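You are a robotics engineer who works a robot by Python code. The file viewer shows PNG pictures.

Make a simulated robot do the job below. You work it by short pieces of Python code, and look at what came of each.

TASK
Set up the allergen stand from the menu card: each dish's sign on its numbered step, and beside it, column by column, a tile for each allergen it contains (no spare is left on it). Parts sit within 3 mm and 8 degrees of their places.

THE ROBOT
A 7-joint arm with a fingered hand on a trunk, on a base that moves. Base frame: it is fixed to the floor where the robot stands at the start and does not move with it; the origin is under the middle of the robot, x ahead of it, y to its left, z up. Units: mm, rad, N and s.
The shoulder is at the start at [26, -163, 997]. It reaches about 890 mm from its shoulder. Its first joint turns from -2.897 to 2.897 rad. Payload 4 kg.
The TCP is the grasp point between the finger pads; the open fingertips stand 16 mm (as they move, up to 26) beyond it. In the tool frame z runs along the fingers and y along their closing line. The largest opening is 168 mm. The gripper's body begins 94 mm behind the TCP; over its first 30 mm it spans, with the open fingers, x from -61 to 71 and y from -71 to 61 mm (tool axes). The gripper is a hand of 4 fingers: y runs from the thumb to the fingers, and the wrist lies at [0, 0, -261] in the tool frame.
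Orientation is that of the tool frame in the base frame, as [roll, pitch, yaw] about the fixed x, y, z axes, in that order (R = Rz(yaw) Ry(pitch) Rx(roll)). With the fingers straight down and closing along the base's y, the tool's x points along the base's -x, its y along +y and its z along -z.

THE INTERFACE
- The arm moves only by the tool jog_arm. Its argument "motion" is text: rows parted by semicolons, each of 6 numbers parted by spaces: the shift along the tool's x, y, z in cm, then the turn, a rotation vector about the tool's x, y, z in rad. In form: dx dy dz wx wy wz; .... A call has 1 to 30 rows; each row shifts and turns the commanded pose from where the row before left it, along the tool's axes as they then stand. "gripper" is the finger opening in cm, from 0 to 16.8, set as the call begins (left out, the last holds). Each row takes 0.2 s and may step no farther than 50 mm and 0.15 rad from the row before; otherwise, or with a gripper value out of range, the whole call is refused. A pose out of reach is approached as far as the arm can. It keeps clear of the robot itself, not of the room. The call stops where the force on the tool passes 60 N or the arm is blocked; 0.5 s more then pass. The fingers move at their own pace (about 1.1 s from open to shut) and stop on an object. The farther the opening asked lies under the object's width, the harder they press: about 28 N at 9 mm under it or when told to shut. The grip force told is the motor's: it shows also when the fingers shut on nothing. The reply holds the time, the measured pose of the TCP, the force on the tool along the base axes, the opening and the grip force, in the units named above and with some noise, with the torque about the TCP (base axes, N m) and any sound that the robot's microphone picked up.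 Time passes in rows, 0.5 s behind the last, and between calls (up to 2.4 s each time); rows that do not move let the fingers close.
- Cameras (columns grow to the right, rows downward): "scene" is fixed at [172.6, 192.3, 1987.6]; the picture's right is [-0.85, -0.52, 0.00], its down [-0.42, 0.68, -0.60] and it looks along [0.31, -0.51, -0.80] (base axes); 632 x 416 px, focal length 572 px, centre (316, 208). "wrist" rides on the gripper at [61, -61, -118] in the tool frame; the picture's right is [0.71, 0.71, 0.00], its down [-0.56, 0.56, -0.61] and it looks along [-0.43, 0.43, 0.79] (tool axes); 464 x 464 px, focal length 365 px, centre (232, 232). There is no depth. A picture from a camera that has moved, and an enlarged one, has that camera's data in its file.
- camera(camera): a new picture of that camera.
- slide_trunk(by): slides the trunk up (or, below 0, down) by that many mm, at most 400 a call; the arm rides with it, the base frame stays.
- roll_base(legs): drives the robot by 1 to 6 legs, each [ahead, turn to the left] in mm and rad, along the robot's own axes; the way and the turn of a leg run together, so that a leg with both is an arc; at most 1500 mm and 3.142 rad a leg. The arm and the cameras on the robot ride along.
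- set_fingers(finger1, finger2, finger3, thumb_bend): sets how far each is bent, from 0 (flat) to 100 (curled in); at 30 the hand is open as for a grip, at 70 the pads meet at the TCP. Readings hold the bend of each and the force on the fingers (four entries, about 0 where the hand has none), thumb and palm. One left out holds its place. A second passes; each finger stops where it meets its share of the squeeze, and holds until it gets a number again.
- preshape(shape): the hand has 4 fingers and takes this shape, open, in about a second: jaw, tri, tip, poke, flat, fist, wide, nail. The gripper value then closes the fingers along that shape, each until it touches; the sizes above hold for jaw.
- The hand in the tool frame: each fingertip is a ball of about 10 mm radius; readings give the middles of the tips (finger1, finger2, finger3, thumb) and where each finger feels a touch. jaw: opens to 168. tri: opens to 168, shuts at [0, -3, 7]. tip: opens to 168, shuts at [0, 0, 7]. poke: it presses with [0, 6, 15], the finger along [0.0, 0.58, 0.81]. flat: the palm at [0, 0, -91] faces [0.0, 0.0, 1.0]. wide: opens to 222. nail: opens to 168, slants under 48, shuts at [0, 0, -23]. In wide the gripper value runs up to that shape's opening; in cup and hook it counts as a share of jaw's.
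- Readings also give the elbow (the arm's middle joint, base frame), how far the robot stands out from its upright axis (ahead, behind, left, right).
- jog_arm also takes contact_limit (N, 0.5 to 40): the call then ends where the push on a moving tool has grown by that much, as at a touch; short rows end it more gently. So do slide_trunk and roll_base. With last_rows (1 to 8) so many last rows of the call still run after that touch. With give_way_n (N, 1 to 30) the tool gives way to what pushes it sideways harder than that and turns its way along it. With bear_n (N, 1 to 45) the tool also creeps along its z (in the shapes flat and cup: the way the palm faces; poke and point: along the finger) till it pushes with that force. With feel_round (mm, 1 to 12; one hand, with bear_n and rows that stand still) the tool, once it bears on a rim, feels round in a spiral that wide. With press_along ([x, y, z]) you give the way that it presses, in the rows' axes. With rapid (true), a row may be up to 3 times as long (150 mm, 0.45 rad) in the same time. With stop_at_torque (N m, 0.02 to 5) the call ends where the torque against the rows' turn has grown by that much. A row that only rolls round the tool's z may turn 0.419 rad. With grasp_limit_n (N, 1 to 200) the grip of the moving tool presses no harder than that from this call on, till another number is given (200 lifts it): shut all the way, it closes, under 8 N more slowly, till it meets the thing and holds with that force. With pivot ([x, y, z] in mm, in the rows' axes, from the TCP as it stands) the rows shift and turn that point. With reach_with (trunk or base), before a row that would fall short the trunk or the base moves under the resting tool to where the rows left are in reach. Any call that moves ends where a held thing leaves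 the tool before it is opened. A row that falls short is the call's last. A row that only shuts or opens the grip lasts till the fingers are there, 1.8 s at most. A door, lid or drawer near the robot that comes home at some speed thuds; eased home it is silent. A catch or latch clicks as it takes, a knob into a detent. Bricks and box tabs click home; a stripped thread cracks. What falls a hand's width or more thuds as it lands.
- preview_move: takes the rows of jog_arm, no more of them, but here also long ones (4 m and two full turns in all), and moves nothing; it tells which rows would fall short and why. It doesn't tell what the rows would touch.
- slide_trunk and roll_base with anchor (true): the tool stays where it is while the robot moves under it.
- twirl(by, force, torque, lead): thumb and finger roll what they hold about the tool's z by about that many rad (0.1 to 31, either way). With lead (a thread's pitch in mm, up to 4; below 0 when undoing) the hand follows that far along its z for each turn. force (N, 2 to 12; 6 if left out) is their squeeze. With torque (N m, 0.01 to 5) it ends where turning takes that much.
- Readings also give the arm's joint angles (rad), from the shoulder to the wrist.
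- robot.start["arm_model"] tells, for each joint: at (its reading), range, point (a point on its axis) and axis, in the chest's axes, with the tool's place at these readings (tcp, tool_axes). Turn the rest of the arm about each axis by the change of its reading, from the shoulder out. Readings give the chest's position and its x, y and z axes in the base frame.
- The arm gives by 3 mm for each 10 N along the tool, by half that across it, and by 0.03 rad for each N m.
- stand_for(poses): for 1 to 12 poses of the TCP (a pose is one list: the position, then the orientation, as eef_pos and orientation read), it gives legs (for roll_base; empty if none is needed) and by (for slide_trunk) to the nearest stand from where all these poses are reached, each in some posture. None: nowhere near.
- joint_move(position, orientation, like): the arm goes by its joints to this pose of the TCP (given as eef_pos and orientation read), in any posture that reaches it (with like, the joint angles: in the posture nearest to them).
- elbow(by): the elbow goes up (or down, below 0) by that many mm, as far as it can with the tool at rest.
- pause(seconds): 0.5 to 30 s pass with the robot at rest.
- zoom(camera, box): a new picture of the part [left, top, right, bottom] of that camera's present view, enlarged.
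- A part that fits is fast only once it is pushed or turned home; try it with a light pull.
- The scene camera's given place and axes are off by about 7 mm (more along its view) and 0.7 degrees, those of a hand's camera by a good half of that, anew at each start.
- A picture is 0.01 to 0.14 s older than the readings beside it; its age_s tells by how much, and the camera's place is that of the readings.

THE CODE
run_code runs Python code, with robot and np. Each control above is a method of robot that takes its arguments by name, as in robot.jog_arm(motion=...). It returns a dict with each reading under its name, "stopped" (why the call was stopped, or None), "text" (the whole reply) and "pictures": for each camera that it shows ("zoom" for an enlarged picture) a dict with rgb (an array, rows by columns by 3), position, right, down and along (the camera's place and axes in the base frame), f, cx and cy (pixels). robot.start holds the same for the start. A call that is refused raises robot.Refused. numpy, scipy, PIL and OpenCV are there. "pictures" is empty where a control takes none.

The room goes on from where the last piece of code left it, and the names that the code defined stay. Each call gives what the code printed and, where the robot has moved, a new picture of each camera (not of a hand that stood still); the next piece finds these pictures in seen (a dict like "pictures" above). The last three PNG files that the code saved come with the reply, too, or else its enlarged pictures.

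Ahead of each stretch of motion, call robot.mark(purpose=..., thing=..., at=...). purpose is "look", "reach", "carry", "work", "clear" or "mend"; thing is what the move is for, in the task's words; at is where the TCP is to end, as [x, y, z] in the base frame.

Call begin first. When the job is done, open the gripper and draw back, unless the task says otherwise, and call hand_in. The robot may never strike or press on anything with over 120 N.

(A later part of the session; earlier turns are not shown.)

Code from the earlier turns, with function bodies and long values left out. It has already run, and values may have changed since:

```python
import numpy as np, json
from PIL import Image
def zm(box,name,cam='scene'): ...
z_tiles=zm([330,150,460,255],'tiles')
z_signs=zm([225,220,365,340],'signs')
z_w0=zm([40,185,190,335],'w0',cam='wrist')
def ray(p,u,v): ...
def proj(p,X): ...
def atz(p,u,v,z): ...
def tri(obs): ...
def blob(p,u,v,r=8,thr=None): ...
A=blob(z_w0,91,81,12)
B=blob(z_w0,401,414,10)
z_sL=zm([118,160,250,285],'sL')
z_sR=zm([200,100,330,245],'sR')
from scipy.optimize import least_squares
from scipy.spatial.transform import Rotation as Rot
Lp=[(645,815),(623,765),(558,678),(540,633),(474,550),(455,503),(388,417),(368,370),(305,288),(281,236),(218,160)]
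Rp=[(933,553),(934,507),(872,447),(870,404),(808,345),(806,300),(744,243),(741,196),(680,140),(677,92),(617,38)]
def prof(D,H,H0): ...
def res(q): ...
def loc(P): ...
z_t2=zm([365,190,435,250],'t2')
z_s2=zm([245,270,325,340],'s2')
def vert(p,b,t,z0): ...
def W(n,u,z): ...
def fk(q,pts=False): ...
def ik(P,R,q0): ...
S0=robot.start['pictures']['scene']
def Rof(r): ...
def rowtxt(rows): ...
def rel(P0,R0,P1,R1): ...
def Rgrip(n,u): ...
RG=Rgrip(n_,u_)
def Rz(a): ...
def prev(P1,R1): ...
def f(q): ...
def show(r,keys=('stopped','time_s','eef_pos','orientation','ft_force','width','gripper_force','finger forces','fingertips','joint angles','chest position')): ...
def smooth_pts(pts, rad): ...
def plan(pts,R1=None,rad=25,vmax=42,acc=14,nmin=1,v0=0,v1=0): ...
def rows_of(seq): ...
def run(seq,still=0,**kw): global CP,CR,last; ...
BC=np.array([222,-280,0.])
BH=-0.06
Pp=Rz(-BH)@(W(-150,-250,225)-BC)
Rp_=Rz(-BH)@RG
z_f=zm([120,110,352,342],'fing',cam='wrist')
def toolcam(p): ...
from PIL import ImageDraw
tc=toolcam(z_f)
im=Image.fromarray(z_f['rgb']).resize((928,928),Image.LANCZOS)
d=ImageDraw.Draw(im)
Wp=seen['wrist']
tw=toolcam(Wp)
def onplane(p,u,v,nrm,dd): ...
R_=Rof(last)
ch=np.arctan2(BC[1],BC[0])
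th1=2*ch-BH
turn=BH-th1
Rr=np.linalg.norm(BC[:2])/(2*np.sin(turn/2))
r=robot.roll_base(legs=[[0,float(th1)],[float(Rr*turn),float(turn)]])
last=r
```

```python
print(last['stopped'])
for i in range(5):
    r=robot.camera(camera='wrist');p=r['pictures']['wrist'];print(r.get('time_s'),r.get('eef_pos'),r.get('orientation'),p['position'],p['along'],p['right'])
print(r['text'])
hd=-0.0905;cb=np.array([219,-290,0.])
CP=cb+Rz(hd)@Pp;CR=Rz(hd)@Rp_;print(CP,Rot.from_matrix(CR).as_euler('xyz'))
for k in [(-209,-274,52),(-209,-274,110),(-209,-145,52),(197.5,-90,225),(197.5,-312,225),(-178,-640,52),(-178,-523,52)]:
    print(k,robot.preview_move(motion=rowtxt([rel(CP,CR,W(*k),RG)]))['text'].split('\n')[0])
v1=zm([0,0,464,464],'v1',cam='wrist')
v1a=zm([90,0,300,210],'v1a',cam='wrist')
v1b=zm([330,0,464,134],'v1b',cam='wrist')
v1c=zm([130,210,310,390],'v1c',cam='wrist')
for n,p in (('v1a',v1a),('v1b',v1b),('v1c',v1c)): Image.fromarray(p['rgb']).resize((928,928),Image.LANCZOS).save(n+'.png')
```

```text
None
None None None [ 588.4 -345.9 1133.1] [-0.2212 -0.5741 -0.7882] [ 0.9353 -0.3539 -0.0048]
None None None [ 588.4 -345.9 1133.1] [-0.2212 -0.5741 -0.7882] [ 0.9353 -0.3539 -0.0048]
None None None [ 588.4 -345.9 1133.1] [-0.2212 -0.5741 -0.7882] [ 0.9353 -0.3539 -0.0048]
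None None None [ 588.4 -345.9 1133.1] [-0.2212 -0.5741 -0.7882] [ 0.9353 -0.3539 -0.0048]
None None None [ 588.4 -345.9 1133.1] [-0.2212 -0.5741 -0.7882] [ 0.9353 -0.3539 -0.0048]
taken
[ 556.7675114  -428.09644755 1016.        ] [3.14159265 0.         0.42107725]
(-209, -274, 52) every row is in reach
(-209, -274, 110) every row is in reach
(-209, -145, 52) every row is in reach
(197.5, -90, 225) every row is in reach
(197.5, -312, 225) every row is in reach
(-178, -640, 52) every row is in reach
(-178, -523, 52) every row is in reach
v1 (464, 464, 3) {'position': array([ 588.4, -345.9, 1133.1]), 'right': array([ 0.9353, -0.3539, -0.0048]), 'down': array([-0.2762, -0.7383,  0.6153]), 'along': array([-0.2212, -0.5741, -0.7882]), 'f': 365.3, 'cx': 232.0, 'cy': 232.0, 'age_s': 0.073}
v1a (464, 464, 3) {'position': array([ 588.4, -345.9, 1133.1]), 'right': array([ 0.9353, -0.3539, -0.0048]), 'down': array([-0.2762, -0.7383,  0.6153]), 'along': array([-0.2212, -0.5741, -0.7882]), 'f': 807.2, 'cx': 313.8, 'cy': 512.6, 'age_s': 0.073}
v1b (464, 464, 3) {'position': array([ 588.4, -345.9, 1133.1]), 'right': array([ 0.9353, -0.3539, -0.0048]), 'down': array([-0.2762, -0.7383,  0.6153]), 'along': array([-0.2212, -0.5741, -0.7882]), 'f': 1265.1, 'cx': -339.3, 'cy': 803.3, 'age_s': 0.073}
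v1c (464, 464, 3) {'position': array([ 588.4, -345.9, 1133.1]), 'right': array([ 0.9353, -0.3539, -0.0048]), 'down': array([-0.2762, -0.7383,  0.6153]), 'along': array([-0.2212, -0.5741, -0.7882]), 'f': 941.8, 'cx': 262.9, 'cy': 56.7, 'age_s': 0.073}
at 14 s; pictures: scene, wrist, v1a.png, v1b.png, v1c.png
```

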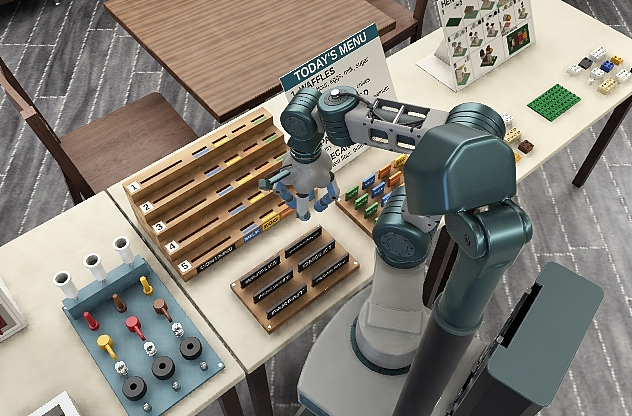

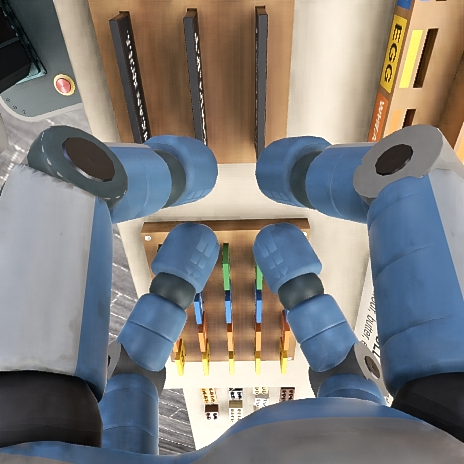

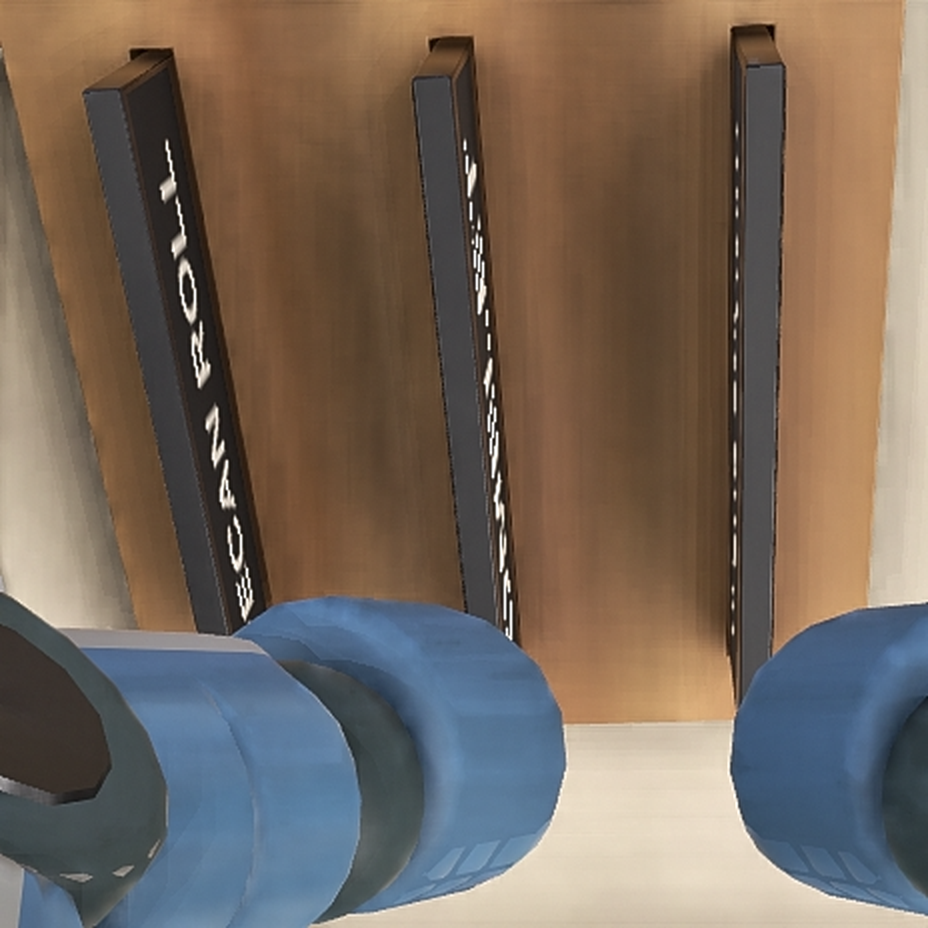

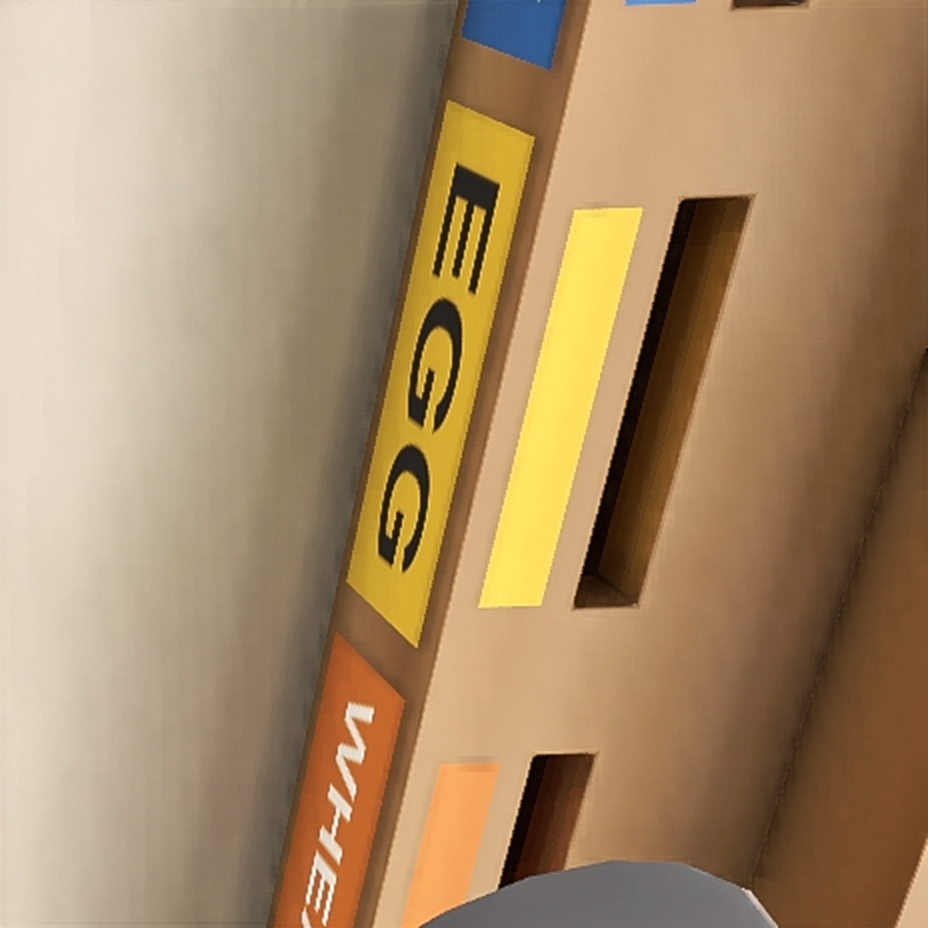

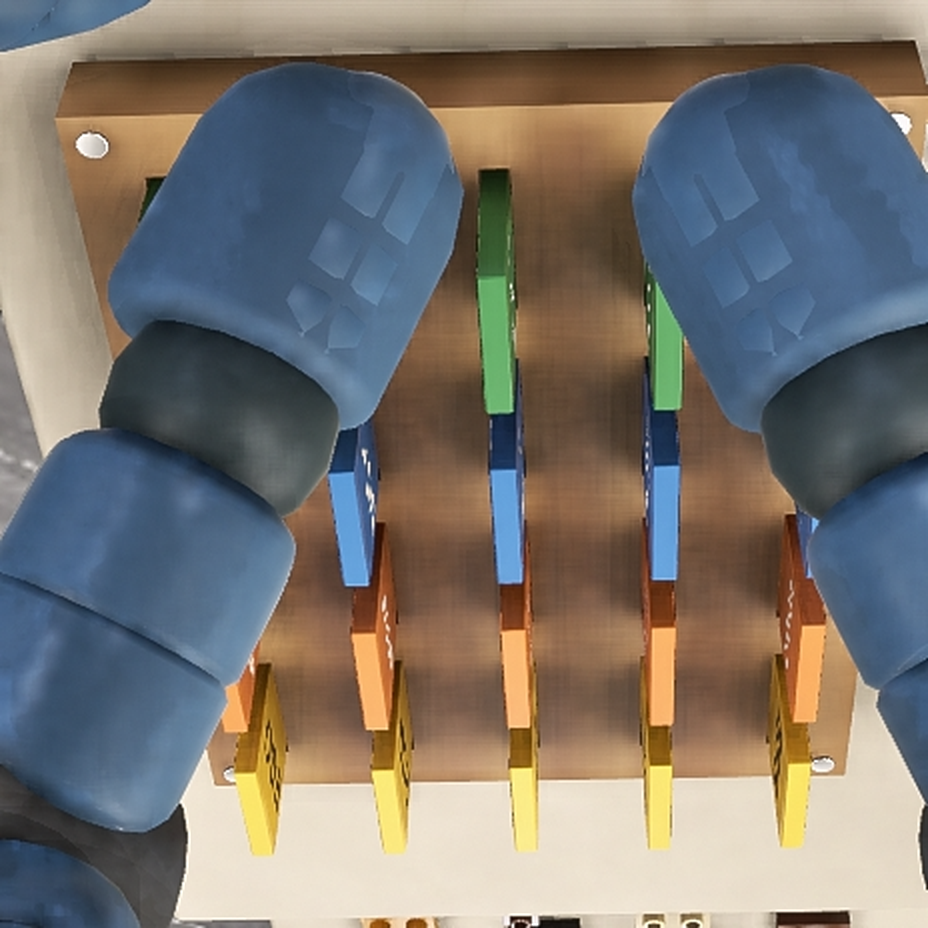

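```python
PAR=dict(Ox=(787.,30),Oy=(-220.,30),ZT=(791.,30),a=(-.334,.1),L=(405,20),D=(45,3),H=(30,3),H0=(35,3),sn=(17.5,3),sw=(7.5,1),ssu=(-90,5),ssl=(112,2),tu=(-196,5),tp=(58,2),tl=(41.6,1),
 rz=(19,4),hs=(34,3),ht=(32,3),Sn=(-209,10),Sp=(50,2),Su=(-145,10),Sq=(128,3),Sa=(0,.004),Tn=(-215,10),Tp=(36,2),Tu=(-465,10),Tq=(58,2),Ta=(0,.004),SL=(110,.3),TL=(40,.2),th=(6,.3),
 rsw=(7.2,1),rsl=(111.5,1),
 d0n=(-226,10),d0u=(-80,10),d0N=(138,5),d0U=(258,5),d1n=(-228,10),d1u=(-435,10),d1N=(172,5),d1U=(238,5))
for k in 'xyz':
    PAR['sc'+k]=(0,7);PAR['sr'+k]=(0,.012);PAR['wc'+k]=(0,4);PAR['wr'+k]=(0,.007)
M={k:v[0] for k,v in PAR.items()}
def Wm(m,n,u,z):
    c,s=np.cos(m['a']),np.sin(m['a']);return np.array([m['Ox']+n*c-u*s,m['Oy']+n*s+u*c,m['ZT']+z])
def rot2(a,n,u): return n*np.cos(a)-u*np.sin(a),n*np.sin(a)+u*np.cos(a)
def slotc(m,step,col): # col -1 sign, 0..3 tiles
    i=5-step;return np.array([m['sn']+i*m['D'],m['ssu'] if col<0 else m['tu']-col*m['tp'],m['H0']+i*m['H']])
def signc(m,row,col,dn=0,du=0):
    n,u=rot2(m['Sa'],row*m['Sp']+dn,-col*m['Sq']+du);return np.array([m['Sn']+n,m['Su']+u,m['rz']+m['hs']])
def tilec(m,row,col,dn=0,du=0):
    n,u=rot2(m['Ta'],row*m['Tp']+dn,-col*m['Tq']+du);return np.array([m['Tn']+n,m['Tu']+u,m['rz']+m['ht']])
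def mp(m,k):
    t=k[0]
    if t=='prof': q=prof(m['D'],m['H'],m['H0'])[k[2]];P=(q[0],-k[1]*m['L'],q[1])
    elif t=='slot': P=slotc(m,k[1],k[2])+[k[3]*m['sw']/2,k[4]*(m['ssl'] if k[2]<0 else m['tl'])/2,0]
    elif t=='sign': P=signc(m,k[1],k[2],k[3]*m['th']/2,k[4]*m['SL']/2)
    elif t=='sslot': P=signc(m,k[1],k[2],k[3]*m['rsw']/2,k[4]*m['rsl']/2)-[0,0,m['hs']]
    elif t=='tile': P=tilec(m,k[1],k[2],k[3]*m['th']/2,k[4]*m['TL']/2)
    elif t=='tslot': P=tilec(m,k[1],k[2],k[3]*m['rsw']/2,k[4]*(m['TL']+m['rsl']-m['SL'])/2)-[0,0,m['ht']]
    elif t=='dot':
        d='d%d'%k[1];n,u=rot2(m['Sa' if k[1]==0 else 'Ta'],k[2]*m[d+'N'],-k[3]*m[d+'U']);P=(m[d+'n']+n,m[d+'u']+u,m['rz']+.7)
    return Wm(m,*P)
TC=toolcam(v1);TCR=np.array([TC['right'],TC['down'],TC['along']]).T
VIEWS={}  # name -> (P,R) tool pose
def addview(name,P,R,sp=.7,sr=.002):
    VIEWS[name]=(np.array(P,float),np.array(R))
    for k in 'xyz':
        PAR[name+'_p'+k]=(0,sp);PAR[name+'_r'+k]=(0,sr);M.setdefault(name+'_p'+k,0);M.setdefault(name+'_r'+k,0)
def g3(m,pre): return np.array([m[pre+k] for k in 'xyz'])
def rv(v): return Rot.from_rotvec(v).as_matrix()
def camtool(m): return TC['position']+g3(m,'wc'),rv(g3(m,'wr'))@TCR
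def viewpose(m,view):
    P,R=VIEWS[view];return P+g3(m,view+'_p'),rv(g3(m,view+'_r'))@R
def campose(m,view):
    if view=='scene':
        return S0['position']+g3(m,'sc'),rv(g3(m,'sr'))@np.array([S0['right'],S0['down'],S0['along']]).T
    P,R=viewpose(m,view);c,r=camtool(m);return P+R@c,R@r
def mkcam(c,R,p): return dict(position=c,right=R[:,0],down=R[:,1],along=R[:,2],f=p['f'],cx=p['cx'],cy=p['cy'])
OBS=[] # view,pic,key,u,v,sigma(px of pic)
def ob(view,p,items,sc=2.,sig=.7):
    for k,(u,v) in items: OBS.append((view,p,k,u/sc,v/sc,sig))
C4=[(-1,1),(1,1),(-1,-1),(1,-1)]
ob('scene',z_sL,[(('prof',0,i),q) for i,q in enumerate(Lp)],sig=1);ob('scene',z_sR,[(('prof',1,i),q) for i,q in enumerate(Rp)],sig=1)
Cs=[(1,1),(-1,1),(-1,-1),(1,-1)]
for p,st,col,pts in [(z_sL,5,-1,[(676,672),(685,686),(947,517),(937,505)]),(z_sL,3,-1,[(508,413),(518,426),(786,264),(777,253)]),(z_sL,5,0,[(1002,464),(1014,478),(1105,419),(1093,405)]),(z_sR,5,3,[(806,539),(817,549),(889,503),(878,493)]),(z_sR,1,3,[(547,121),(557,131),(631,90),(621,80)])]:
    ob('scene',p,[(('slot',st,col)+c,q) for c,q in zip(Cs,pts)])
for r_,c_,pts in [(0,0,[(428,534),(449,556),(613,438),(592,417)]),(0,1,[(665,363),(686,384),(846,270),(824,249)]),(1,0,[(286,405),(307,426),(469,310),(447,289)]),(2,0,[(148,277),(169,297),(330,184),(309,164)])]:
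    ob('scene',z_t2,[(('tile',r_,c_)+c,q) for c,q in zip(Cs,pts)],sig=1)
ob('scene',z_t2,[(('tslot',0,0,-1,1),(429,666)),(('tslot',0,0,1,1),(401,641)),(('tslot',0,0,-1,-1),(599,543)),(('tslot',0,1,-1,1),(664,494)),(('tslot',0,1,1,1),(636,469)),(('tslot',0,1,-1,-1),(828,375))],sig=1)
for r_,c_,pts in [(0,0,[(409,491),(428,511),(892,175),(873,155)]),(1,0,[(249,300),(267,320)]),(2,0,[(93,120),(110,139)]),(0,1,[(948,100),(966,120)])]:
    ob('scene',z_s2,[(('sign',r_,c_)+c,q) for c,q in zip(Cs,pts)],sig=1)
ob('scene',z_s2,[(('sslot',0,0,-1,1),(434,599)),(('sslot',0,0,1,1),(411,574)),(('sslot',0,0,-1,-1),(901,258)),(('sslot',0,1,-1,1),(964,211)),(('sslot',0,1,1,1),(941,187))],sig=1)
ob('scene',z_signs,[(('dot',0,0,1),blob(z_signs,527,149)[:2]),(('dot',0,0,0),blob(z_signs,227,371)[:2]),(('dot',0,1,0),blob(z_signs,104,224)[:2])],sc=1,sig=.5)
ob('scene',z_tiles,[(('dot',1,1,0),blob(z_tiles,95,196)[:2]),(('dot',1,0,0),blob(z_tiles,276,367)[:2]),(('dot',1,0,1),blob(z_tiles,538,174)[:2])],sc=1,sig=.5)
addview('w0',robot.start['eef_pos'],Rof(robot.start))
ob('w0',z_w0,[(('dot',0,0,1),A[:2]),(('dot',0,0,0),B[:2])],sc=1)
ob('w0',z_w0,[(('sign',0,1,-1,1),(216,306)),(('sign',0,1,1,1),(207,316)),(('sign',0,0,-1,1),(361,456)),(('sign',0,0,-1,-1),(237,328)),(('sign',0,1,-1,-1),(54,150))],sc=1,sig=2)
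addview('v1',last['eef_pos'],Rof(last))
ob('v1',v1a,[(('sign',0,1,-1,1),(83,91)),(('sign',0,1,1,1),(121,89)),(('sign',1,1,-1,1),(412,78)),(('sign',1,1,1,1),(450,77)),(('sign',2,1,-1,1),(746,66)),(('sign',2,1,1,1),(785,64)),
 (('sslot',0,1,-1,1),(129,50)),(('sslot',0,1,1,1),(174,48)),(('sslot',1,1,-1,1),(428,38)),(('sslot',1,1,1,1),(473,36)),(('sslot',2,1,-1,1),(730,26)),(('sslot',2,1,1,1),(776,24))])
ob('v1',v1b,[(('slot',5,1,-1,1),(679,199)),(('slot',5,1,1,1),(756,195)),(('slot',5,1,1,-1),(638,605)),(('slot',5,1,-1,-1),(573,608)),(('slot',5,2,-1,1),(532,756)),(('slot',5,2,1,1),(598,752)),(('slot',5,0,-1,-1),(731,9)),(('slot',5,0,1,-1),(808,6))])
ob('v1',v1c,[(('dot',1,0,0),(92,144)),(('dot',1,1,1),(822,764))])
for r_,c_,pts in [(2,0,[(482,277),(508,277),(486,413),(513,412)]),(2,1,[(494,470),(520,469),(498,583),(523,582)]),(2,2,[(504,629),(528,628),(507,727),(530,727)]),(2,3,[(513,767),(535,767),(516,850),(538,849)]),(0,3,[(245,771),(267,771),(253,855),(275,854)]),(4,3,[(787,763),(810,762),(783,847),(805,846)]),(1,1,[(330,474),(356,473),(344,586),(369,585)]),(3,1,[(654,466),(680,465),(652,580),(677,579)])]:
    ob('v1',v1c,[(('tile',r_,c_)+c,q) for c,q in zip(C4,pts)])
EXTRA=[]
def solve(verbose=True):
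    global M,SD
    ks=list(PAR);mu=np.array([PAR[k][0] for k in ks],float);sg=np.array([PAR[k][1] for k in ks],float)
    def f(x):
        m=dict(zip(ks,mu+x*sg));cams={};out=[]
        for view,p,k,u,v,s in OBS:
            if view not in cams: cams[view]=campose(m,view)
            c,R=cams[view];X=(mp(m,k)-c)@R
            out+=[(p['cx']+p['f']*X[0]/X[2]-u)/s,(p['cy']+p['f']*X[1]/X[2]-v)/s]
        for e in EXTRA: out+=list(e(m))
        return np.r_[out,x]
    s=least_squares(f,(np.array([M[k] for k in ks])-mu)/sg,loss='soft_l1',f_scale=2)
    M=dict(zip(ks,mu+s.x*sg));SD=dict(zip(ks,np.sqrt(np.diag(np.linalg.inv(s.jac.T@s.jac)))*sg))
    e=s.fun[:2*len(OBS)].reshape(-1,2)
    if verbose:
        print('rms',e.std());print([(OBS[i][0],OBS[i][2],np.round(e[i],1)) for i in np.nonzero(np.abs(e).max(1)>2.5)[0]])
        print('; '.join('%s %.4g±%.1g'%(k,M[k],SD[k]) for k in ks if '_' not in k))
solve()
```

```text
rms 0.8883022248613711
[('w0', ('sign', 0, 1, -1, 1), array([-1.1,  3.1])), ('w0', ('sign', 0, 0, -1, -1), array([0. , 3.7])), ('v1', ('tile', 0, 3, -1, 1), array([-6.6,  0.8])), ('v1', ('tile', 0, 3, 1, 1), array([-6.6,  0.5]))]
Ox 764.5±2; Oy -216.6±2; ZT 799.2±4; a -0.3324±0.005; L 404.9±1; D 45.21±0.2; H 30.09±0.2; H0 34.8±1; sn 17.8±0.3; sw 7.594±0.1; ssu -89.53±0.4; ssl 111.8±0.5; tu -195±0.6; tp 58.18±0.2; tl 41.36±0.2; rz 20.14±1; hs 32.95±0.4; ht 32.6±0.3; Sn -206.4±0.8; Sp 50.15±0.2; Su -144±0.6; Sq 128.3±0.4; Sa 0.0004415±0.001; Tn -213.1±0.8; Tp 36.09±0.1; Tu -462.4±1; Tq 58.3±0.2; Ta -0.0002257±0.001; SL 110±0.2; TL 39.87±0.1; th 5.767±0.09; rsw 7.425±0.2; rsl 112.5±0.3; d0n -224.1±0.9; d0u -79.41±0.5; d0N 136.2±0.6; d0U 257.4±0.7; d1n -226.4±0.8; d1u -431.1±1; d1N 170.7±0.6; d1U 237.4±0.8; scx -4.539±4; srx -0.0003568±0.002; wcx 0.1291±1; wrx -0.006083±0.002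; scy 1.754±3; sry 0.01042±0.002; wcy -0.5768±2; wry -0.003691±0.002; scz 3.826±4; srz -0.001706±0.005; wcz 1.367±4; wrz 0.002973±0.005
at 14 s; pictures: none, as the robot has not moved
```

```python
OBS[:]=[o for o in OBS if not (o[0]=='v1' and o[2][:3]==('tile',0,3) and o[2][4]==1)]
for k,v in dict(D=45,H=30,H0=35,tp=58,Tp=36,Tq=58,Sp=50,Sq=128,rz=20,SL=110,TL=40).items(): PAR[k]=(v,.05 if k not in('H0','rz') else .3)
PAR['Sa']=(0,.0005);PAR['Ta']=(0,.0005);PAR['th']=(6,.1)
NT=np.array([1,1,0])/2**.5;UT=np.array([1,-1,0])/2**.5
def sympair(p,l,r_,sc,sig):
    def e(m):
        c,R=camtool(m);cam=mkcam(c,R,p)
        o1,d1=ray(cam,l[0]/sc,l[1]/sc);o2,d2=ray(cam,r_[0]/sc,r_[1]/sc)
        return [((o1+d1*l[2]/(d1@R[:,2]))@NT+(o2+d2*l[2]/(d2@R[:,2]))@NT)/2/sig]
    EXTRA.append(e)
sympair(z_f,(391,240,141),(542,245),2,.3);sympair(z_f,(398,548,162),(532,548),2,.3)
sympair(z_f,(118,718,150),(817,718),2,.4);sympair(v1,(87,159,88),(396,160),1,.4)
solve()
z_h3=zm([262,165,352,235],'hand3')
def over(p,view,segs=(),balls=(),name='ov',sc=2,cam=None):
    cam=cam or mkcam(*campose(M,view),p)
    h,w=p['rgb'].shape[:2];im=Image.fromarray(p['rgb']).resize((w*sc,h*sc),Image.LANCZOS);d=ImageDraw.Draw(im)
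    for s in segs:
        X=np.array(s)
        if ((X-cam['position'])@cam['along']).min()<20: continue
        q=proj(cam,X)*sc;d.line([tuple(v) for v in q],fill='red')
    for t,rad in balls:
        q=proj(cam,t)[0]*sc;rr=rad*cam['f']/((t-cam['position'])@cam['along'])*sc
        d.ellipse([q[0]-rr,q[1]-rr,q[0]+rr,q[1]+rr],outline='red')
    im.save(name+'.png')
P_,R_=viewpose(M,'v1')
over(z_h3,'scene',balls=[(P_+R_@np.array(t),10.3) for t in [(25,0,7),(0,25,7),(-25,0,7),(0,-25,7)]],name='hand3')
P_,R_=viewpose(M,'v1')
over(z_f,'v1',balls=[(P_+R_@np.array(t),10.3) for t in [(25,0,7),(0,25,7),(-25,0,7),(0,-25,7)]],name='fing')
```

```text
rms 0.7158439448461171
[('w0', ('sign', 0, 1, -1, 1), array([-0.9,  3.2])), ('w0', ('sign', 0, 0, -1, -1), array([0. , 3.7]))]
Ox 762.4±1; Oy -216.3±2; ZT 800.8±4; a -0.3301±0.004; L 403.6±0.5; D 45.02±0.05; H 30.01±0.05; H0 34.99±0.3; sn 17.66±0.3; sw 7.575±0.1; ssu -89.26±0.3; ssl 111.5±0.4; tu -194.4±0.3; tp 58±0.05; tl 41.23±0.1; rz 20.01±0.3; hs 32.95±0.4; ht 32.53±0.2; Sn -205.8±0.4; Sp 50±0.04; Su -143.7±0.3; Sq 128±0.05; Sa 0.0001067±0.0005; Tn -212.5±0.4; Tp 36.02±0.04; Tu -461.1±0.5; Tq 58.02±0.05; Ta -0.0001172±0.0005; SL 110±0.05; TL 39.96±0.05; th 5.838±0.08; rsw 7.392±0.2; rsl 112.4±0.2; d0n -223.4±0.4; d0u -79.21±0.4; d0N 135.8±0.5; d0U 256.7±0.4; d1n -225.7±0.4; d1u -429.9±0.5; d1N 170.2±0.4; d1U 236.7±0.5; scx -6.296±3; srx -0.0002074±0.001; wcx -1.525±0.7; wrx -0.007076±0.002; scy -0.6106±2; sry 0.01008±0.002; wcy -1.745±0.9; wry -0.002056±0.002; scz 1.967±4; srz 0.0005982±0.004; wcz 0.7824±4; wrz 0.0001932±0.004
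hand3 (416, 632, 3) {'position': array([ 172.6,  192.3, 1987.6]), 'right': array([-0.8541, -0.5202,  0.    ]), 'down': array([-0.4167,  0.6842, -0.5985]), 'along': array([ 0.3113, -0.5112, -0.8011]), 'f': 3396.2, 'cx': 369.5, 'cy': 255.5, 'age_s': 0.066}
at 14 s; pictures: hand3.png, fing.png
```

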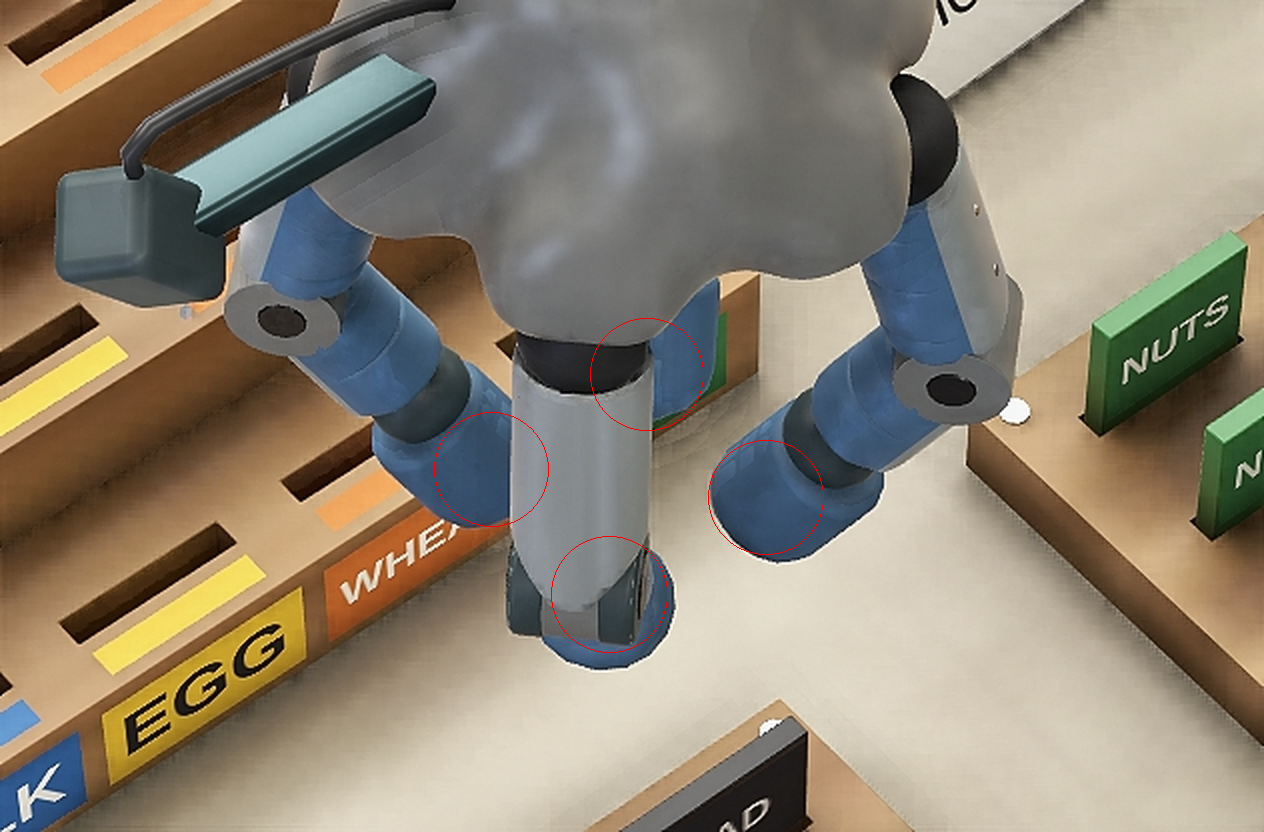

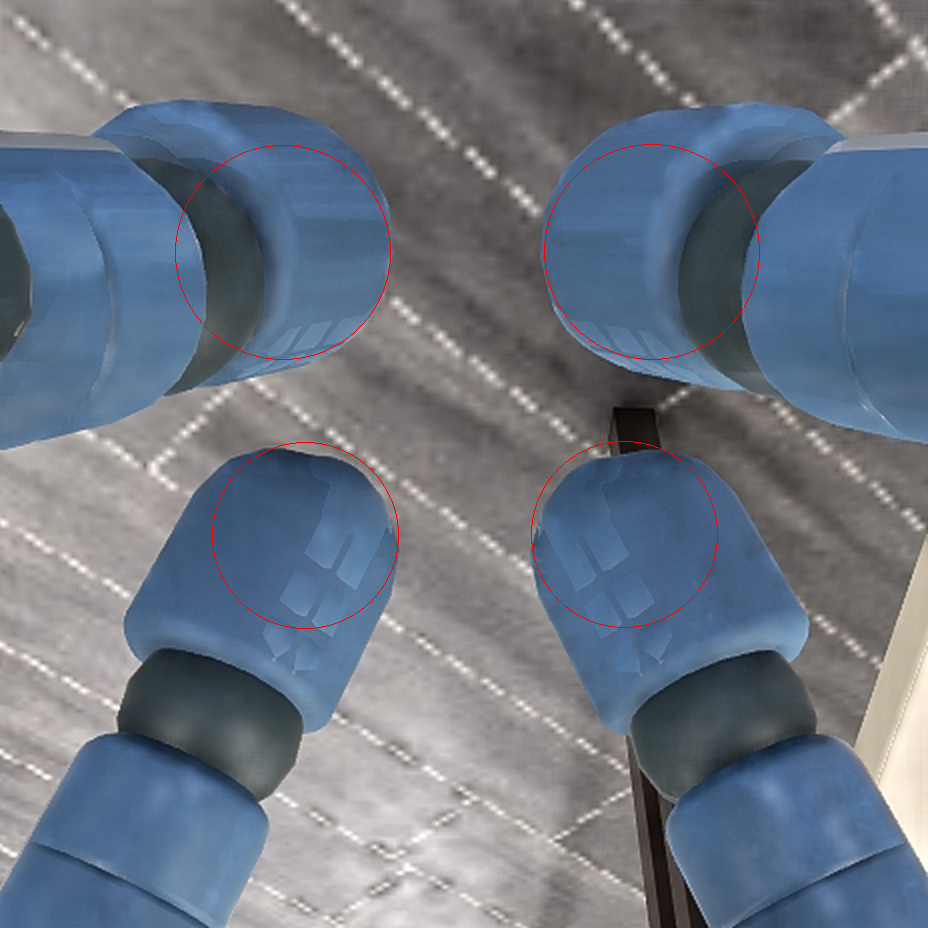

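```python
def axes():
    a=M['a'];return np.array([np.cos(a),np.sin(a),0]),np.array([-np.sin(a),np.cos(a),0])
def W(n,u,z): return Wm(M,n,u,z)
def loc(P):
    n,u=axes();d=np.array(P)-W(0,0,0);return np.round([d@n,d@u,d[2]],2)
def RGm(lean=0,yaw=0,roll=0):
    n,u=axes();return rv(-u*lean)@rv(n*roll)@Rz(yaw)@Rgrip(n,u)
cam=mkcam(*campose(M,'v1'),v1b)
s=least_squares(lambda h:proj(cam,mp(M,('slot',5,1,1,-1))-[0,0,h[0]])[0]*2-[592,572],[10.]);print('slot depth',s.x,s.fun)
GD=5.5
c=signc(M,0,1);Pg=W(c[0],c[1],c[2]+7-GD)
robot.mark(purpose='reach',thing='PECAN ROLL sign',at=[float(v) for v in Pg])
r=run(plan([Pg+[0,0,75],Pg+[0,0,24]],RGm(),rad=50));show(r);print(CP,Rot.from_matrix(CR).as_euler('xyz'))
```

```text
slot depth [13.35647231] [ 0.82949512 -1.09239498]
{'stopped': None, 'time_s': 15.9, 'eef_pos': [477.3, -406.2, 876.9], 'orientation': [-3.139, 0.007, 0.458], 'ft_force': [-0.8, 0.2, -0.8], 'width': 29.9, 'gripper_force': 0.0, 'finger forces': [0.1, 0.0, 0.0, 0.1, 0.0, 0.0], 'fingertips': [[24.3, 0.5, 5.6], [0.6, 23.7, 6.2], [-24.2, 0.4, 7.6], [0.1, -24.8, 6.6]], 'joint angles': [1.518, -1.868, -0.094, 2.58, -0.003, 0.663, 1.374], 'chest position': [218.1, -289.5, 1078.4]}
[ 479.65004911 -406.5881117   879.22991276] [3.14159265 0.         0.45528646]
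at 16 s; pictures: scene, wrist
```

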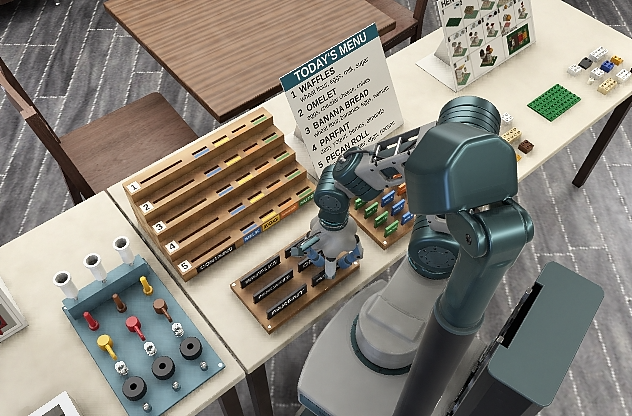

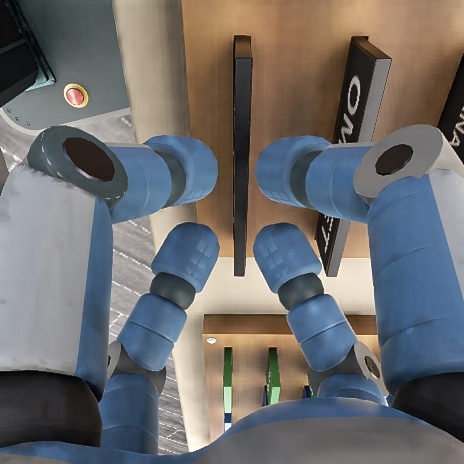

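```python
def zw(box,name,save=True):
    p=robot.zoom(camera='wrist',box=box)['pictures']['zoom']
    if save: Image.fromarray(p['rgb']).resize((928,928),Image.LANCZOS).save(name+'.png')
    return p
addview('v2',last['eef_pos'],Rof(last))
v2a=zw([220,10,400,190],'v2a');v2b=zw([190,220,370,400],'v2b')
```

```text
at 16 s; pictures: v2a.png, v2b.png
```

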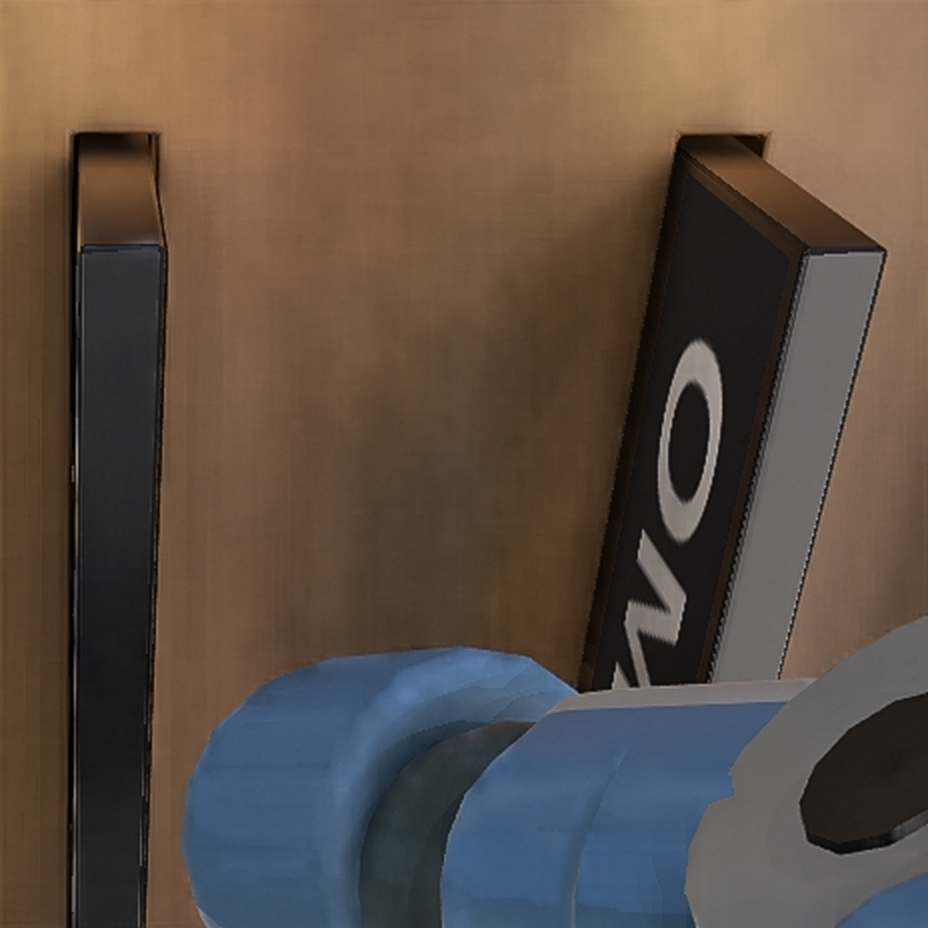

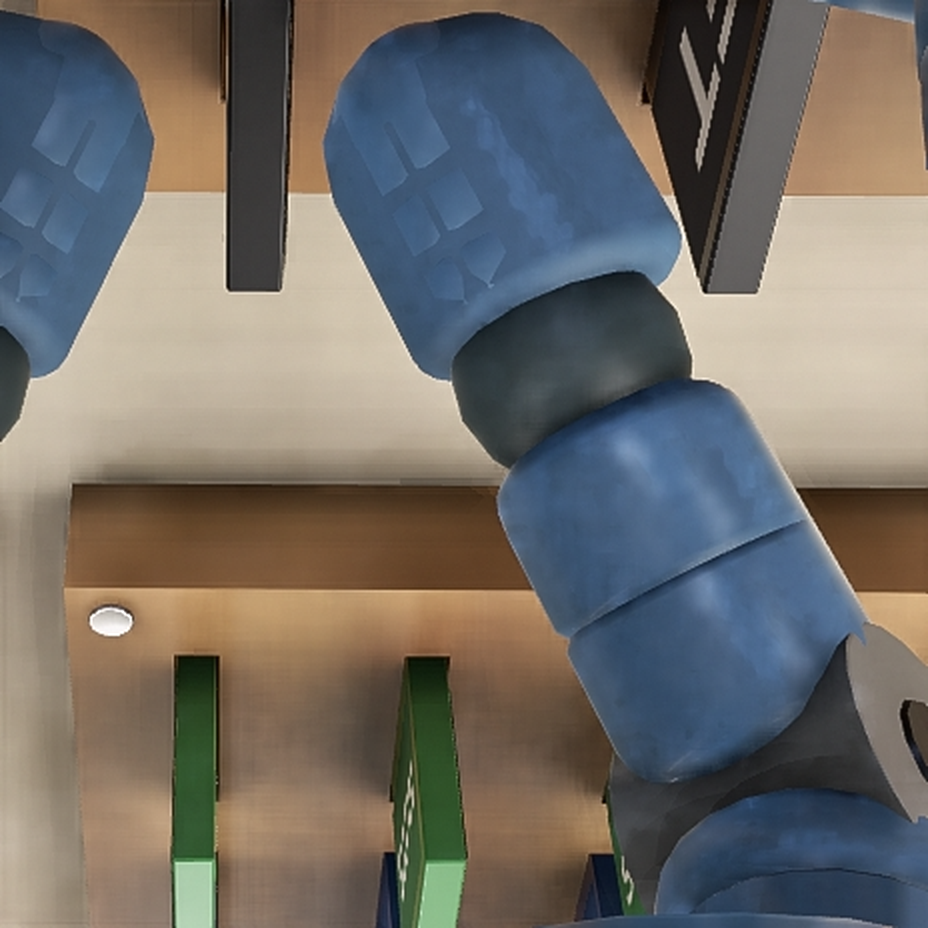

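```python
ob('v2',v2a,[(('sign',0,1,-1,1),(81,248)),(('sign',0,1,1,1),(166,247)),(('sign',1,1,-1,1),(803,251)),(('sign',1,1,1,1),(887,251)),
 (('sslot',0,1,-1,1),(72,133)),(('sslot',0,1,1,1),(160,133)),(('sslot',1,1,-1,1),(680,135)),(('sslot',1,1,1,1),(769,135))])
ob('v2',v2b,[(('sign',0,1,-1,-1),(227,291)),(('sign',0,1,1,-1),(282,291)),(('sign',1,1,-1,-1),(703,293)),(('sign',1,1,1,-1),(758,293)),(('sslot',0,1,-1,-1),(221,103)),(('sslot',1,1,-1,-1),(642,104)),
 (('dot',1,0,0),(111,621)),(('tslot',0,0,-1,1),(174,656)),(('tslot',0,0,1,1),(220,656)),(('tslot',1,0,-1,1),(405,657)),(('tslot',1,0,1,1),(451,657)),(('tile',0,0,-1,1),(174,860)),(('tile',0,0,1,1),(216,860)),(('tile',1,0,-1,1),(426,861)),(('tile',1,0,1,1),(467,861))])
solve()
def angs(R):
    # lean, roll, yaw of a tool orientation relative to the upright grip
    n,u=axes();w=Rot.from_matrix(R@RGm().T).as_rotvec();return np.round([-w@u,w@n,w[2]],4)
P_,R_=viewpose(M,'v2');print('est',loc(P_),angs(R_),'read',loc(last['eef_pos']),angs(Rof(last)),'cmd',loc(CP),angs(CR),'sign',signc(M,0,1))
print(robot.preview_move(motion=rowtxt([rel(CP,CR,CP-[0,0,24],CR)]))['text'])
```

```text
rms 0.6973221714668809
[('w0', ('sign', 0, 1, -1, 1), array([-0.9,  3. ])), ('w0', ('sign', 0, 0, -1, -1), array([0. , 3.4])), ('v1', ('tile', 2, 0, -1, 1), array([-2.7,  0.7]))]
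Ox 762±0.9; Oy -215.6±2; ZT 800.6±4; a -0.3282±0.004; L 403.8±0.4; D 45.02±0.05; H 30.01±0.05; H0 35±0.3; sn 17.68±0.3; sw 7.57±0.1; ssu -89.3±0.3; ssl 111.5±0.4; tu -194.5±0.3; tp 58±0.05; tl 41.23±0.1; rz 20±0.3; hs 32.56±0.2; ht 32.72±0.1; Sn -205.8±0.4; Sp 50.02±0.04; Su -143.8±0.3; Sq 128±0.05; Sa 0.0001252±0.0004; Tn -212.7±0.4; Tp 36.03±0.04; Tu -461.3±0.4; Tq 58.02±0.05; Ta -0.000121±0.0005; SL 110±0.05; TL 39.95±0.05; th 5.847±0.06; rsw 7.287±0.09; rsl 112.5±0.1; d0n -223.5±0.4; d0u -79.21±0.4; d0N 135.9±0.5; d0U 256.8±0.4; d1n -225.8±0.4; d1u -430.1±0.4; d1N 170.3±0.4; d1U 236.9±0.5; scx -7.535±3; srx -0.00065±0.001; wcx -1.12±0.6; wrx -0.006354±0.002; scy -0.2646±2; sry 0.01013±0.001; wcy -2.125±0.8; wry -0.002886±0.001; scz 1.984±4; srz 0.00225±0.004; wcz 0.7598±4; wrz -0.001243±0.004
est [-207.9  -272.03   76.46] [-0.0076 -0.0029  0.001 ] read [-208.01 -272.22   76.28] [-0.0068 -0.0031  0.0008] cmd [-205.66 -271.83   78.61] [ 0.      0.     -0.0019] sign [-205.76957061 -271.76960923   52.55852269]
every row is in reach
fingertips at the last pose, as now bent (base frame): [[500.0, -395.0, 849.0], [490.0, -428.0, 848.0], [457.0, -417.0, 848.0], [468.0, -384.0, 848.0]]
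at 16 s; pictures: scene, wrist
```

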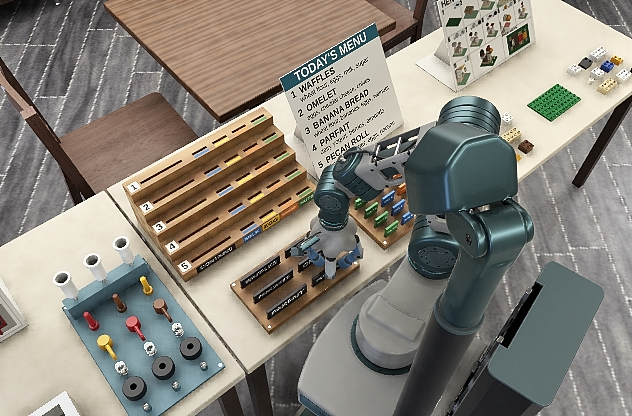

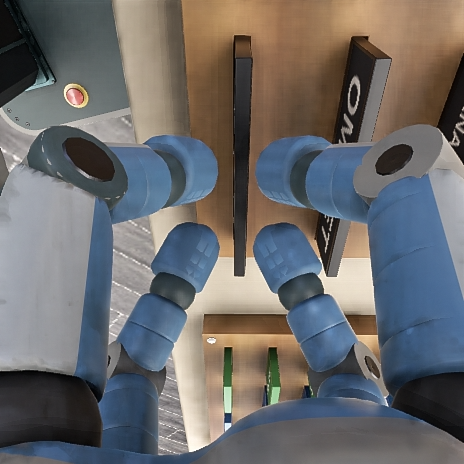

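```python
c=signc(M,0,1);Pg=W(c[0],c[1],c[2]+7-GD)
eP=CP-P_;eR=CR@R_.T
r=run(plan([Pg+eP],rv(.6*Rot.from_matrix(eR).as_rotvec())@RGm(),acc=8));show(r);print(loc(r['eef_pos']),angs(Rof(r)),loc(Pg))
g0=robot.camera(camera='wrist')['pictures']['wrist'];Image.fromarray(g0['rgb']).resize((928,928),Image.LANCZOS).save('g0.png')
if np.abs((loc(r['eef_pos'])-loc(Pg))).max()<1.6:
    r=run([],still=1,gripper=0,grasp_limit_n=12);print(r['text'])
```

```text
{'stopped': None, 'time_s': 16.9, 'eef_pos': [479.4, -406.8, 855.4], 'orientation': [3.138, -0.004, 0.457], 'ft_force': [-0.9, 0.6, 0.2], 'width': 29.9, 'gripper_force': 0.0, 'finger forces': [0.1, 0.0, 0.1, 0.1, 0.0, 0.0], 'fingertips': [[24.3, 0.5, 5.6], [0.6, 23.7, 6.2], [-24.2, 0.4, 7.6], [0.1, -24.8, 6.6]], 'joint angles': [1.587, -1.918, 0.014, 2.56, 0.003, 0.564, 1.354], 'chest position': [218.1, -288.4, 1075.5]}
[-205.83 -272.11   54.78] [ 0.0054  0.0003 -0.0002] [-205.77 -271.77   54.06]
time_s: 18.4
eef_pos: [479.3, -406.8, 855.3]
orientation: [3.138, -0.004, 0.457]
ft_force: [0.4, 0.7, -0.1]
mean force: [0.09, 0.44, 0.38]
torque: [0.02, 0.05, 0.0]
width: 11.5
gripper_force: 11.8
shape: jaw
bend: [68.0, 68.0, 69.0, 67.0]
finger forces: [9.2, 10.6, 10.4, 0.0, 10.3, 0.0]
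fingertips: [[15.2, 0.1, 6.5], [0.2, 14.7, 6.3], [-12.3, 0.1, 5.5], [-0.1, -12.9, 6.4]]
touch: [[10.3, -5.2, 6.4], [-4.9, 10.4, 5.6], [-9.0, 5.1, 6.4], [5.0, -8.2, 6.2]]
joint angles: [1.587, -1.92, 0.014, 2.56, 0.003, 0.564, 1.354]
elbow: [299.2, -448.3, 1337.7]
joints allow a turn about the tool's z of: [1.745, -4.363]
trunk travel left (down, up): [-561.0, 29.0]
robot x, y, heading: [219.7, -288.3, -0.087]
stands out: [333.0, 262.0, 267.0, 267.0]
chest position: [218.3, -288.5, 1075.5]
chest axes: [[0.9959, -0.0908, 0.0], [0.0908, 0.9959, 0.0], [0.0, 0.0, 1.0]]
at 18 s; pictures: scene, wrist, g0.png
```

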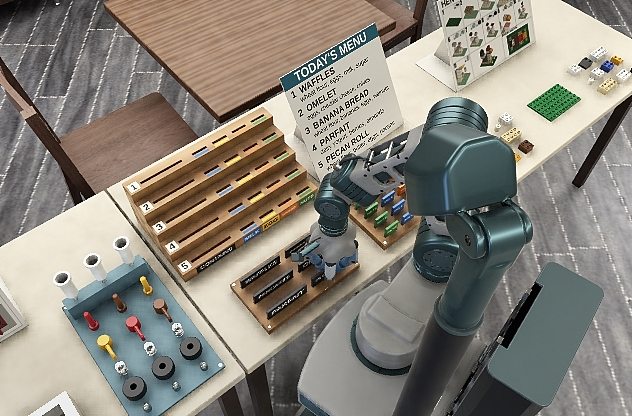

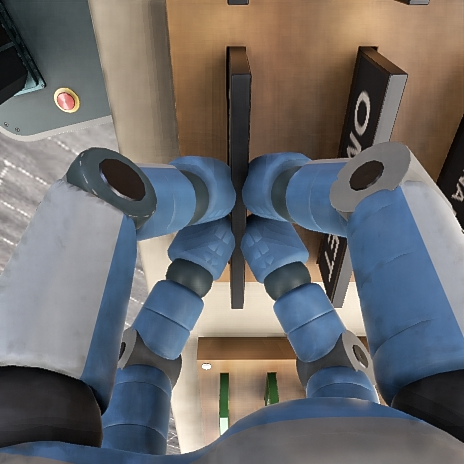

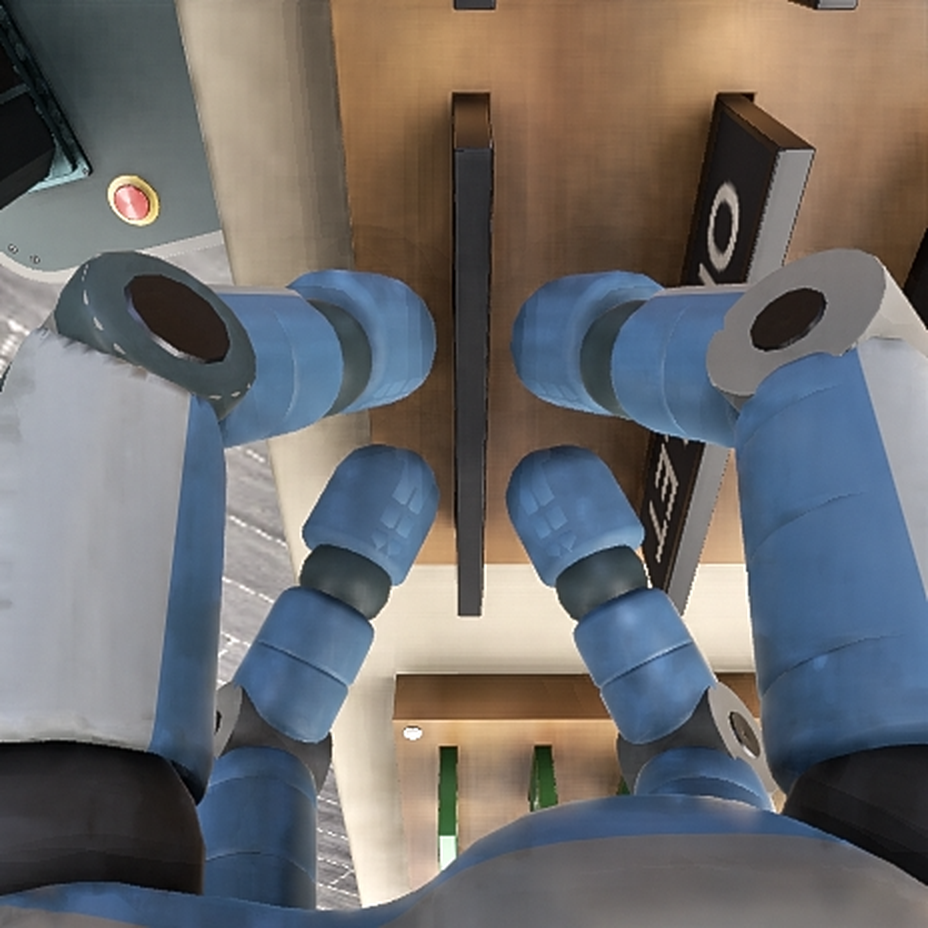

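```python
addview('v3',last['eef_pos'],Rof(last))
v3a=zw([180,20,300,140],'v3a');v3b=zw([160,150,340,330],'v3b');v3c=zm([290,225,380,300],'v3c')
```

```text
v3c (416, 632, 3) {'position': array([ 172.6,  192.3, 1987.6]), 'right': array([-0.8541, -0.5202,  0.    ]), 'down': array([-0.4167,  0.6842, -0.5985]), 'along': array([ 0.3113, -0.5112, -0.8011]), 'f': 3169.8, 'cx': 210.6, 'cy': -94.3, 'age_s': 0.072}
at 18 s; pictures: v3a.png, v3b.png, v3c.png
```

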